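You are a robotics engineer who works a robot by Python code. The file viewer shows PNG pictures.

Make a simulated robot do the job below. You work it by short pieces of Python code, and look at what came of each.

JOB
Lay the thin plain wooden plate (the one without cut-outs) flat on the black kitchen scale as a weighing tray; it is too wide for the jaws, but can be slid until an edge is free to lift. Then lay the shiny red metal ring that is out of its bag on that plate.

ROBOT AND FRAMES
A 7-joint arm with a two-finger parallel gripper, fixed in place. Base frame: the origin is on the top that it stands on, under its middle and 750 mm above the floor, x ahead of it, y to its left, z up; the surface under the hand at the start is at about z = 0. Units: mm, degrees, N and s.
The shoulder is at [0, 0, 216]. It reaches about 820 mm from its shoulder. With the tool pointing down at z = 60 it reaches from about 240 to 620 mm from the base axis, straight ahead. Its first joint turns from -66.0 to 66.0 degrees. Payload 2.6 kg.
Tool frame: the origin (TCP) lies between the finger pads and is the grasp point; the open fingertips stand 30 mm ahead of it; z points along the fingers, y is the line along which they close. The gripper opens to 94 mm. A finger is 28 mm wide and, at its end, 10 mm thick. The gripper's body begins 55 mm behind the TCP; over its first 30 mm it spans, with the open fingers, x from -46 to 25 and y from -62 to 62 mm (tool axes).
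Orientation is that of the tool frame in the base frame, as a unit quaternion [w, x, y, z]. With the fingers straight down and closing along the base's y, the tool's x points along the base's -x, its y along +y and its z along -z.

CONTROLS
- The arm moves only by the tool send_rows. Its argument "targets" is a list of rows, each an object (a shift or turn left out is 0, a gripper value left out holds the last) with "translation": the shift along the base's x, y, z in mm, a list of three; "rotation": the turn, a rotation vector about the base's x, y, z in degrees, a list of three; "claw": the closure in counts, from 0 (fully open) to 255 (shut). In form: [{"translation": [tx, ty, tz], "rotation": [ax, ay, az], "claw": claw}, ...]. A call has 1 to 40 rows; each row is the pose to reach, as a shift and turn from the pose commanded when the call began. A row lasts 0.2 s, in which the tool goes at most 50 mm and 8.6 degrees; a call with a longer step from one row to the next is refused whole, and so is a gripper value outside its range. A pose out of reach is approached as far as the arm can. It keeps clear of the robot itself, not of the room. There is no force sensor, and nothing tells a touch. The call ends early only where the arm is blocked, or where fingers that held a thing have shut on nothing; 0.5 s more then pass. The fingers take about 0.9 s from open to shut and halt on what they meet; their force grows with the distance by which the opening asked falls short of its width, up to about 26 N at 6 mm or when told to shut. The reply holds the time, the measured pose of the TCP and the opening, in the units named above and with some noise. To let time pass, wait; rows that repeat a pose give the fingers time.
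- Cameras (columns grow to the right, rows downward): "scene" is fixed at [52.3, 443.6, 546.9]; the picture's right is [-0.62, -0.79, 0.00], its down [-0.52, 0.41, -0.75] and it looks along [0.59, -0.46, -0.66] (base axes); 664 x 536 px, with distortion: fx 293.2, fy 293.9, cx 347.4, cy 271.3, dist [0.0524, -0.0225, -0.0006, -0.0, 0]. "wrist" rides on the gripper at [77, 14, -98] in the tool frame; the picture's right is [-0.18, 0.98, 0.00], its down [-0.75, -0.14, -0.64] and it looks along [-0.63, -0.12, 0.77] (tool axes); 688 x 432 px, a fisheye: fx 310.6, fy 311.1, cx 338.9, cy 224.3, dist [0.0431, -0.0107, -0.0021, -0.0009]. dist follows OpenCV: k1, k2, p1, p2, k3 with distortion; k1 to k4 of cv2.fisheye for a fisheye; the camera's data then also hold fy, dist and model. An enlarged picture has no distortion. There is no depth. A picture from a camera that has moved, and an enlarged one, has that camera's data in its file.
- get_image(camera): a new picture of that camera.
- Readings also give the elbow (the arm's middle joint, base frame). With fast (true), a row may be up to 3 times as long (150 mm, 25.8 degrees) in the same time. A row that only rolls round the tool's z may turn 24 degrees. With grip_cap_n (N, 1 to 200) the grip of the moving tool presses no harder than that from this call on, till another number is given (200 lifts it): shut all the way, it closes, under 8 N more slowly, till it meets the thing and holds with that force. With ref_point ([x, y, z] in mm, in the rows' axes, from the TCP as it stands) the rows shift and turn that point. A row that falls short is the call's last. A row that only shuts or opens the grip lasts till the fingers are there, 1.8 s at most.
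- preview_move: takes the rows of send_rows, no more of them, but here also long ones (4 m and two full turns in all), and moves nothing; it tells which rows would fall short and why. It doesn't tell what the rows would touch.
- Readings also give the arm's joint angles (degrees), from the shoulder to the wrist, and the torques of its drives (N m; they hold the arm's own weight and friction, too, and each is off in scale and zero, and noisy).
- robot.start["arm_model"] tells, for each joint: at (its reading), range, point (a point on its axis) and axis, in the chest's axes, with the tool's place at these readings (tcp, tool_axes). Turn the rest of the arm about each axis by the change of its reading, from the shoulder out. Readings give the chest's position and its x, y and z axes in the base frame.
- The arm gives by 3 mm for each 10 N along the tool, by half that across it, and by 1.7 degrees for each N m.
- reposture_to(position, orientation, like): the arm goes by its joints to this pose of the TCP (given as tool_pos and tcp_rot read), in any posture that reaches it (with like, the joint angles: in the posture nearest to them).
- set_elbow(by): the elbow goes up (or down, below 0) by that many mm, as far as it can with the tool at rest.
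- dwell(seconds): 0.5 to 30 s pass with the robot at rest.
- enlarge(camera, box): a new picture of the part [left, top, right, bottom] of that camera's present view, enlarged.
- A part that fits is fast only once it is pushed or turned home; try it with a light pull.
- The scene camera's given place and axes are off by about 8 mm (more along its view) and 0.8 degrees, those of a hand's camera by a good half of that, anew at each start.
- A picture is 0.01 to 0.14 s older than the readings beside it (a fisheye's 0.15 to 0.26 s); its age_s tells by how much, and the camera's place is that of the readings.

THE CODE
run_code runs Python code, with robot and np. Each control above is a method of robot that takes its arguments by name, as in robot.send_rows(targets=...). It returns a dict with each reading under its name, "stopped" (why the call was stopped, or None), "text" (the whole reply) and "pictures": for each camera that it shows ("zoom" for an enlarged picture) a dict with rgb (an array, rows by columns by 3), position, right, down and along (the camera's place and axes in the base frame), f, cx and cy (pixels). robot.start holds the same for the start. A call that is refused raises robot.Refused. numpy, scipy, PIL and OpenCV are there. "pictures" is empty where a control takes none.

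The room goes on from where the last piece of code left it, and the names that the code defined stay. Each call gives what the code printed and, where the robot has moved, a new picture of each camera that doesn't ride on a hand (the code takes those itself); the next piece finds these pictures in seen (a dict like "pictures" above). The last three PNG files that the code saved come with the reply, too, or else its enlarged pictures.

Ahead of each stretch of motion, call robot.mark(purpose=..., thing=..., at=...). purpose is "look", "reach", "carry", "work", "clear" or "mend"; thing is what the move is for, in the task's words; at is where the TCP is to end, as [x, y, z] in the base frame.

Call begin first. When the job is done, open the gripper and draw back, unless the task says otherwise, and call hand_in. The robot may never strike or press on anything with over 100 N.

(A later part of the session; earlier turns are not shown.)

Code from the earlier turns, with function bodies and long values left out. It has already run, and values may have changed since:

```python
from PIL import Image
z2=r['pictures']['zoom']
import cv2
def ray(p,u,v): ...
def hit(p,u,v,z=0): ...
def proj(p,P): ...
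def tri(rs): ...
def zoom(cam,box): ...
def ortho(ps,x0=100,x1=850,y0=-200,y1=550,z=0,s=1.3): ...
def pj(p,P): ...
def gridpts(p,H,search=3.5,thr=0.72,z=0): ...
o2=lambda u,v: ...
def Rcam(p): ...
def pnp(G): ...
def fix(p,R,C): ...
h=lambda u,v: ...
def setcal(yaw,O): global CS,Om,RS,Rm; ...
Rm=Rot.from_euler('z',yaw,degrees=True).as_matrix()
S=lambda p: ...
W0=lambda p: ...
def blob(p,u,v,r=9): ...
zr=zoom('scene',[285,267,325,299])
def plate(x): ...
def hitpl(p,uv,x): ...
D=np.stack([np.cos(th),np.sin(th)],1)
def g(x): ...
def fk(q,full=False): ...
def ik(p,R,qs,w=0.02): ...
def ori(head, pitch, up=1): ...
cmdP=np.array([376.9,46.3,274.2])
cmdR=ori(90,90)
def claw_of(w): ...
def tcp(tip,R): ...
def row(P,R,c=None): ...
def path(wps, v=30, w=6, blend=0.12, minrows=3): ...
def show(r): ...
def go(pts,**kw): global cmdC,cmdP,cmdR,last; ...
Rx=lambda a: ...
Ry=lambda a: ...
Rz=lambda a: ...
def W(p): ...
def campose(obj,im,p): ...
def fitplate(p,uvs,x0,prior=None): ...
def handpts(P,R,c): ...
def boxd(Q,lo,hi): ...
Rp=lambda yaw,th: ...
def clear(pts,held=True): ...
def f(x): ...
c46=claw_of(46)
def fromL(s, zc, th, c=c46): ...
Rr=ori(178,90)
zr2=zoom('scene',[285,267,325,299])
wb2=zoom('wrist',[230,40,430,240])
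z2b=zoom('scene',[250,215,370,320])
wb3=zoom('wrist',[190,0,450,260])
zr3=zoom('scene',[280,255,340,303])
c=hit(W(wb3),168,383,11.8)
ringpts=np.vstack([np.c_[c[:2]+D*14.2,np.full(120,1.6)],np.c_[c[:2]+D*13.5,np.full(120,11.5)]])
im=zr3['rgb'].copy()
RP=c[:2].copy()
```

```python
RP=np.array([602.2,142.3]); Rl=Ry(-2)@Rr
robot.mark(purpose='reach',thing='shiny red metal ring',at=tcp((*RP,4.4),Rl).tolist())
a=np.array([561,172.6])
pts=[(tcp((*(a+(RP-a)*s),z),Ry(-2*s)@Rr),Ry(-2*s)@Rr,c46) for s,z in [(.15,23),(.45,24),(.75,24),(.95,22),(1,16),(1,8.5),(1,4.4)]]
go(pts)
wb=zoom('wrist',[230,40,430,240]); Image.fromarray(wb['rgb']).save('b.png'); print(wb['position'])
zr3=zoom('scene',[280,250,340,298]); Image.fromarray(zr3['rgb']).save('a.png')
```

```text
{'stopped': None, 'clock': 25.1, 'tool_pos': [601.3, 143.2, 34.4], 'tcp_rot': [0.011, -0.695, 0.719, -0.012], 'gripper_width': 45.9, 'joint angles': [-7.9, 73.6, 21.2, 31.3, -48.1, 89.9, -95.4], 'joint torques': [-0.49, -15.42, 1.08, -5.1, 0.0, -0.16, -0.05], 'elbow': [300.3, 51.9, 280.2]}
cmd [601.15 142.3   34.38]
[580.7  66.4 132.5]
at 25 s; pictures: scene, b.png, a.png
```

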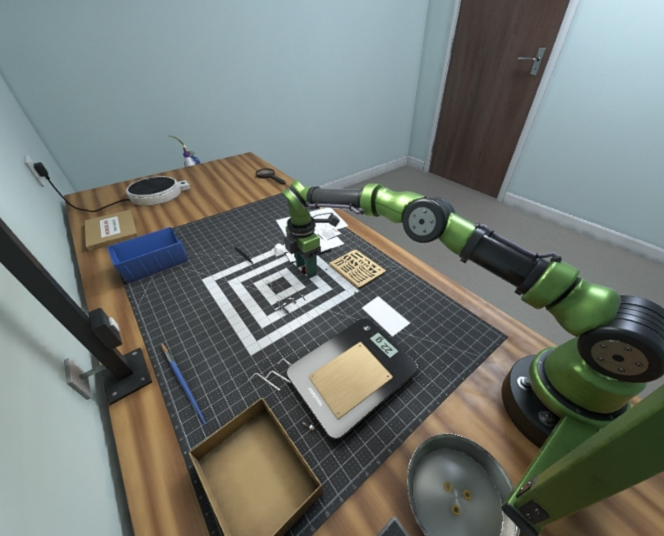

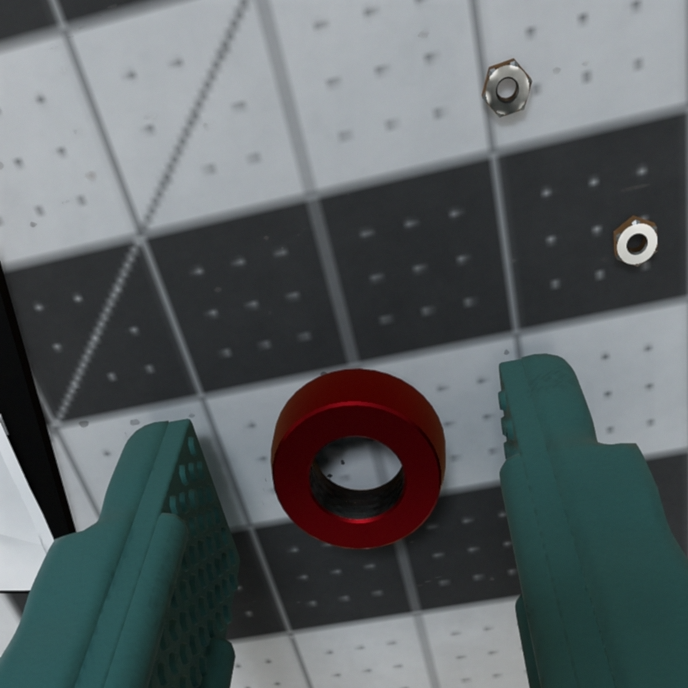

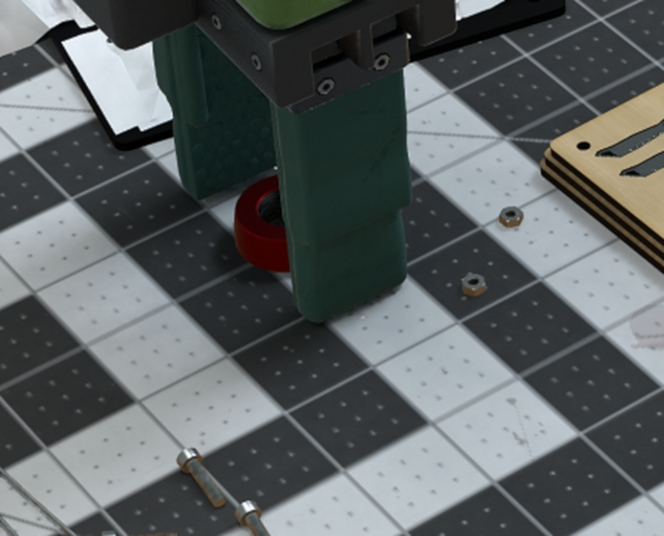

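```python
r=go([(cmdP,cmdR,255)],grip_cap_n=15)
PC=np.array([268,255.])
if 22<r['gripper_width']<31:
    pts=path([((596,144,36),Rl,255,16),((540,163,66),Rl,255,32),((286,249,72),Rl,255,38),((*PC,50),Rl,255,20),((*PC,35),Rl,255,14)],blend=.1)
    t=robot.preview_move(targets=[row(*a) for a in pts])['text']; print(t,[ (P+30*R[:,2]).round().tolist() for P,R,c in pts])
    if t.startswith('every row'):
        robot.mark(purpose='carry',thing='shiny red metal ring',at=tcp((*PC,25.3),Rl).tolist())
        go(pts)
wb=zoom('wrist',[230,40,430,240]); Image.fromarray(wb['rgb']).save('b.png'); print(wb['position'])
za=zoom('scene',[270,290,430,420]); Image.fromarray(za['rgb']).resize((1328,1072),Image.LANCZOS).save('a.png')
```

```text
{'stopped': None, 'clock': 26.5, 'tool_pos': [601.4, 143.3, 34.5], 'tcp_rot': [0.012, -0.695, 0.719, -0.012], 'gripper_width': 27.4, 'joint angles': [-7.9, 73.6, 21.2, 31.3, -48.1, 89.8, -95.4], 'joint torques': [-0.26, -14.93, 1.24, -5.08, -0.05, -0.07, -0.03], 'elbow': [300.3, 51.9, 280.2]}
cmd [601.15 142.3   34.38]
every row is in reach [[601.0, 143.0, 9.0], [599.0, 143.0, 21.0], [589.0, 146.0, 36.0], [570.0, 153.0, 50.0], [542.0, 162.0, 61.0], [510.0, 173.0, 66.0], [476.0, 185.0, 68.0], [441.0, 196.0, 68.0], [406.0, 208.0, 69.0], [372.0, 220.0, 70.0], [337.0, 232.0, 71.0], [305.0, 243.0, 70.0], [282.0, 250.0, 63.0], [271.0, 254.0, 50.0], [268.0, 255.0, 39.0], [268.0, 255.0, 35.0]]
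{'stopped': None, 'clock': 30.1, 'tool_pos': [266.5, 256.0, 65.6], 'tcp_rot': [0.011, -0.695, 0.719, -0.012], 'gripper_width': 27.0, 'joint angles': [-16.9, 27.0, 32.4, 117.7, -36.5, 47.1, -35.3], 'joint torques': [-0.32, -7.91, 1.24, -4.04, -0.09, -0.01, -0.09], 'elbow': [149.0, 64.3, 483.8]}
cmd [266.95 255.    64.98]
[245.8 179.3 161.6]
at 30 s; pictures: scene, b.png, a.png
```

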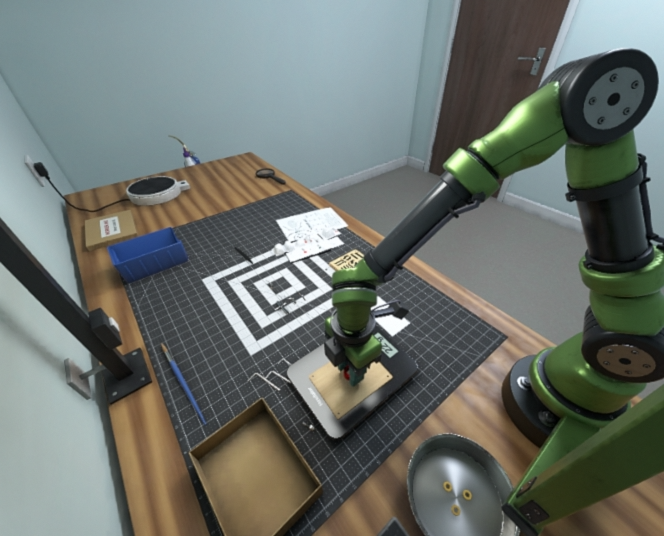

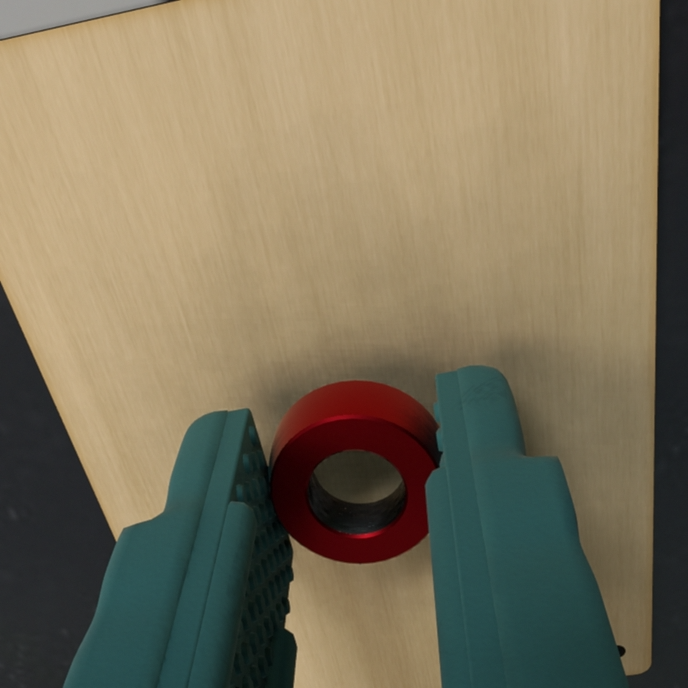

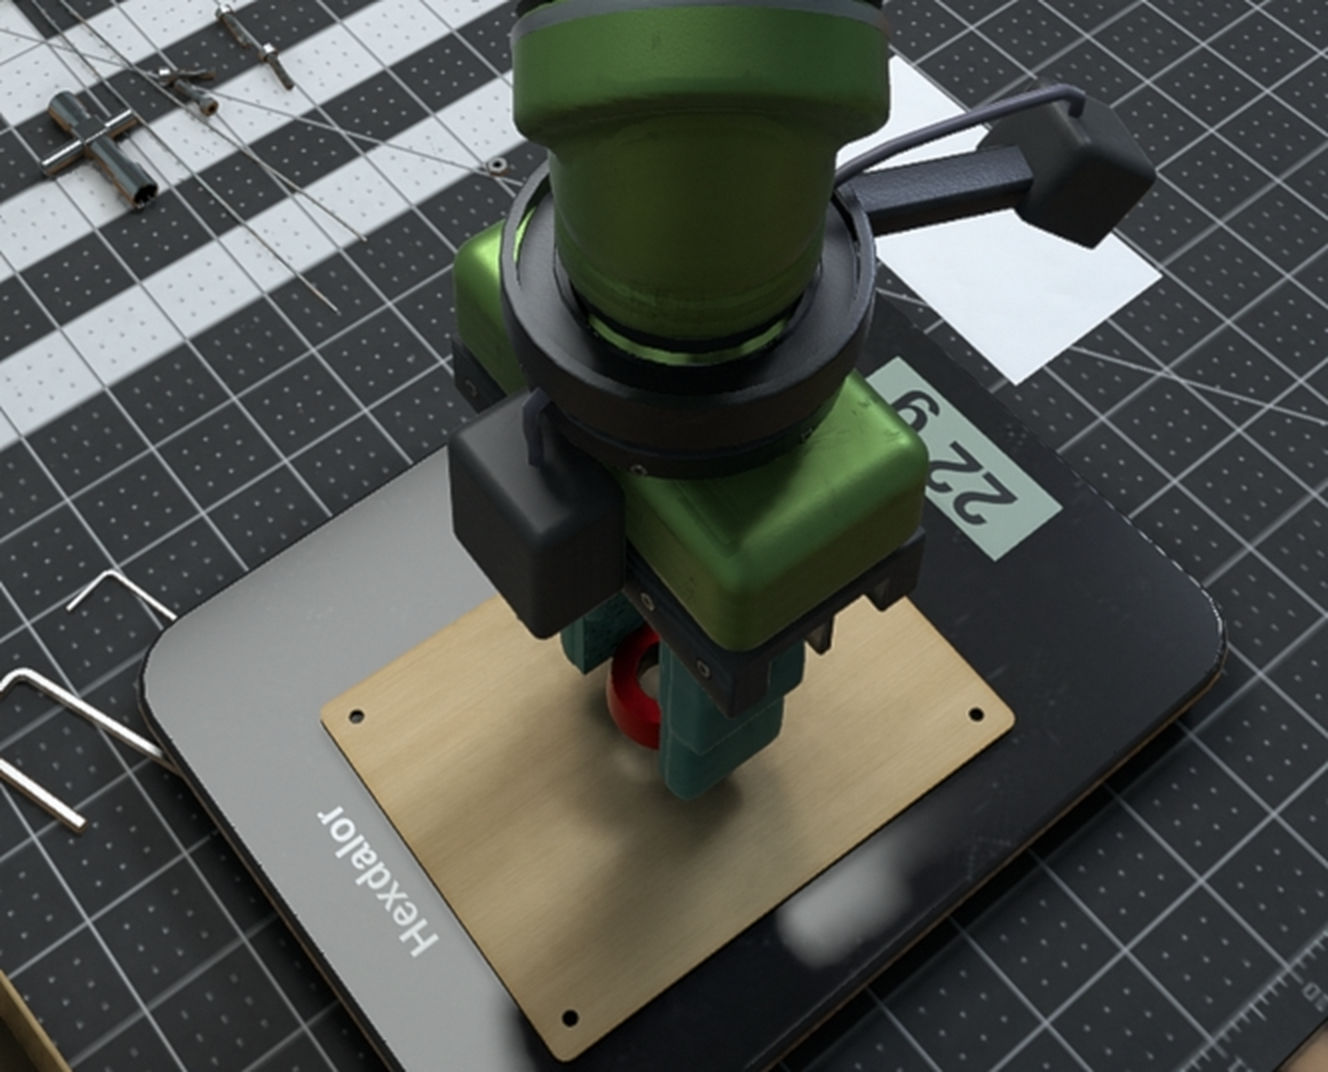

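```python
robot.mark(purpose='carry',thing='shiny red metal ring',at=tcp((*PC,25.0),Rl).tolist())
r=go([(tcp((*PC,z),Rl),Rl,255) for z in (30.5,26.7,25.0)])
E=(300,225,150)
robot.mark(purpose='clear',thing='shiny red metal ring',at=tcp(E,Rl).tolist())
r=go([(cmdP,cmdR,claw_of(44))])
if r['gripper_width']>38:
    go(path([((*PC,60),Rl,claw_of(44),20),(E,Rl,0,32)],blend=.1))
za=zoom('scene',[270,305,440,445]); Image.fromarray(za['rgb']).resize((1328,1072),Image.LANCZOS).save('a.png')
w=robot.get_image(camera='wrist')['pictures']['wrist']; Image.fromarray(w['rgb']).save('b.png')
```

```text
{'stopped': None, 'clock': 31.2, 'tool_pos': [265.1, 254.1, 54.8], 'tcp_rot': [0.011, -0.694, 0.72, -0.012], 'gripper_width': 27.0, 'joint angles': [-17.6, 28.2, 31.5, 118.1, -37.2, 45.3, -33.8], 'joint torques': [-0.9, -8.07, 1.2, -3.93, -0.11, -0.05, -0.01], 'elbow': [153.5, 65.4, 478.3]}
cmd [266.95 255.    54.98]
{'stopped': None, 'clock': 31.9, 'tool_pos': [266.8, 254.1, 56.7], 'tcp_rot': [0.011, -0.694, 0.72, -0.012], 'gripper_width': 44.0, 'joint angles': [-17.6, 28.0, 31.6, 118.1, -37.2, 45.5, -34.0], 'joint torques': [-0.24, -8.05, 1.42, -3.57, -0.06, -0.02, -0.01], 'elbow': [153.1, 63.1, 478.6]}
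cmd [266.95 255.    54.98]
{'stopped': None, 'clock': 33.7, 'tool_pos': [299.5, 225.2, 181.3], 'tcp_rot': [0.015, -0.696, 0.718, -0.011], 'gripper_width': 93.8, 'joint angles': [-5.4, 13.4, 36.5, 109.6, -29.6, 68.4, -60.4], 'joint torques': [-0.62, -6.68, 0.92, -4.82, -0.16, -0.03, 0.02], 'elbow': [92.1, 22.8, 511.7]}
cmd [298.95 225.   179.98]
at 34 s; pictures: scene, a.png, b.png
```

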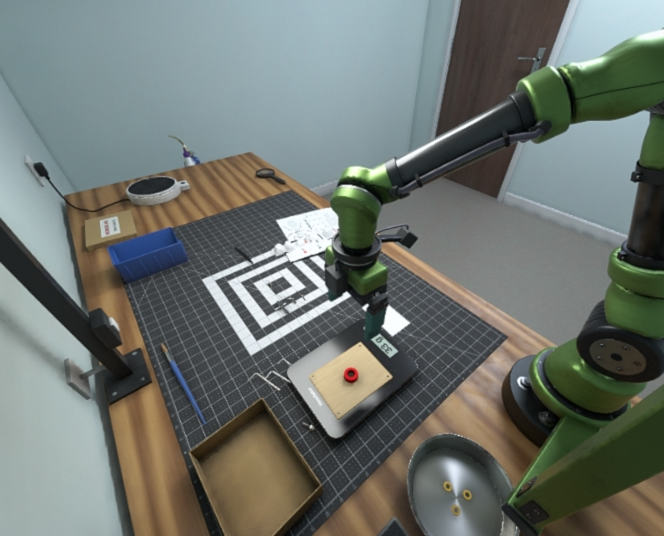

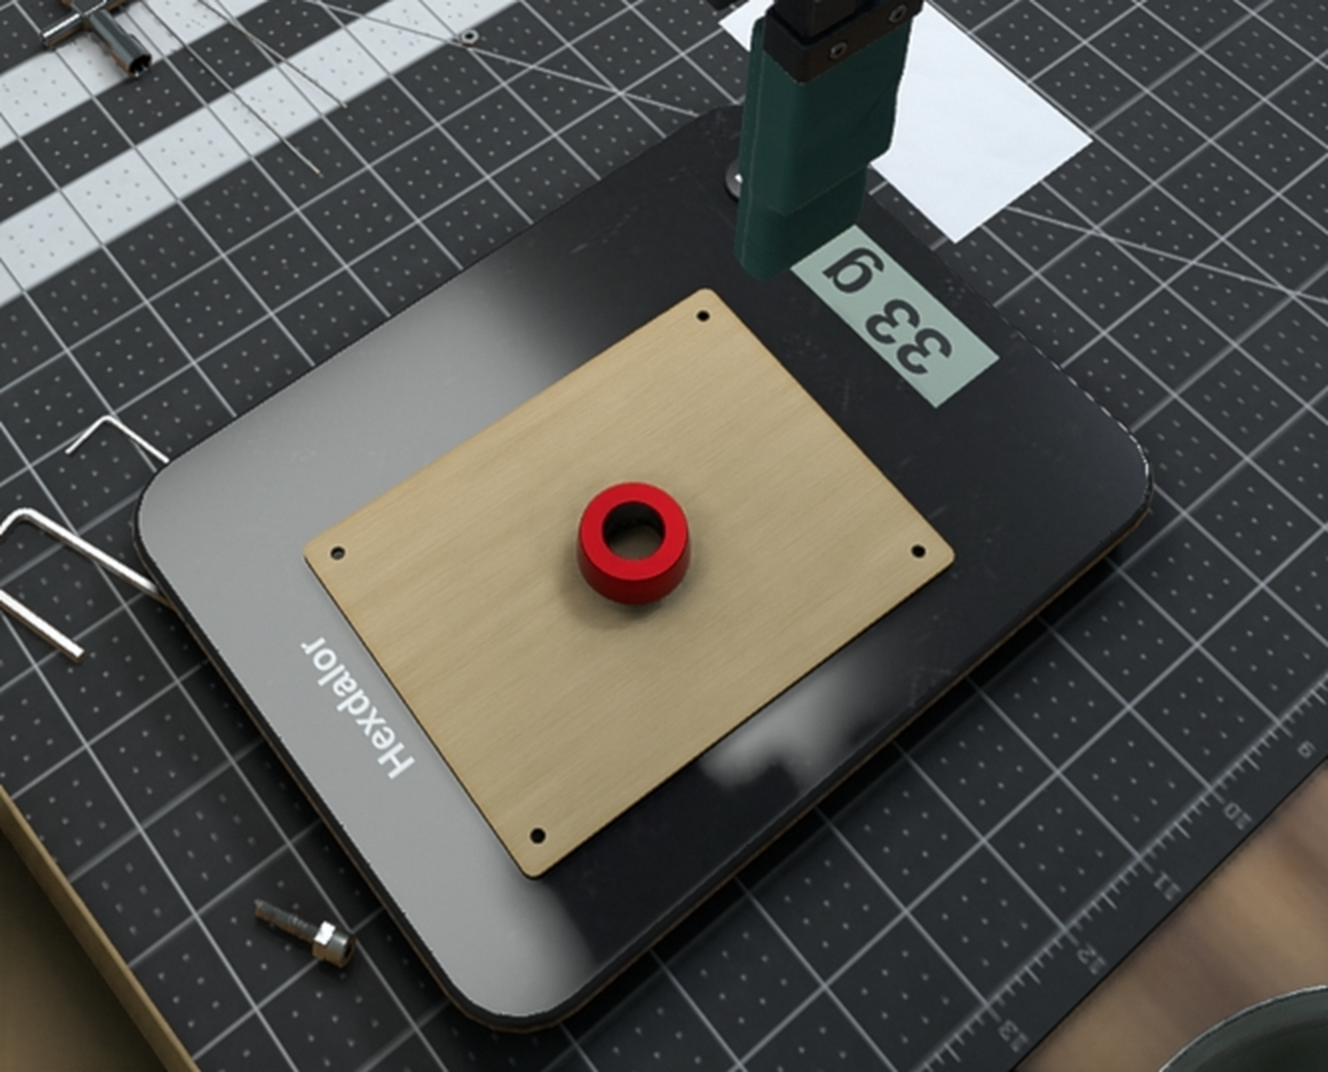

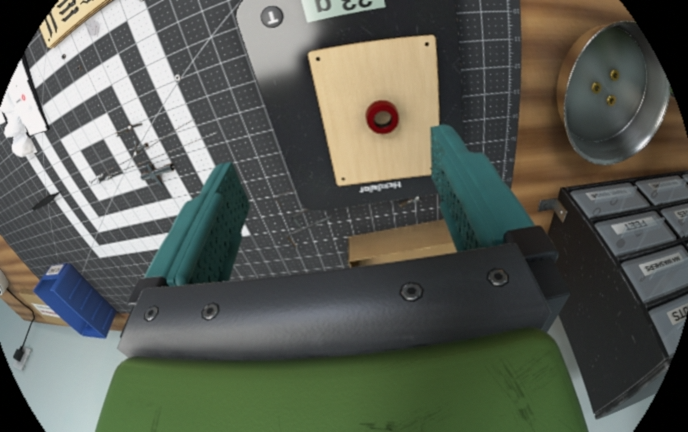

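Request:
hand_in()

```text
Handed in.
```

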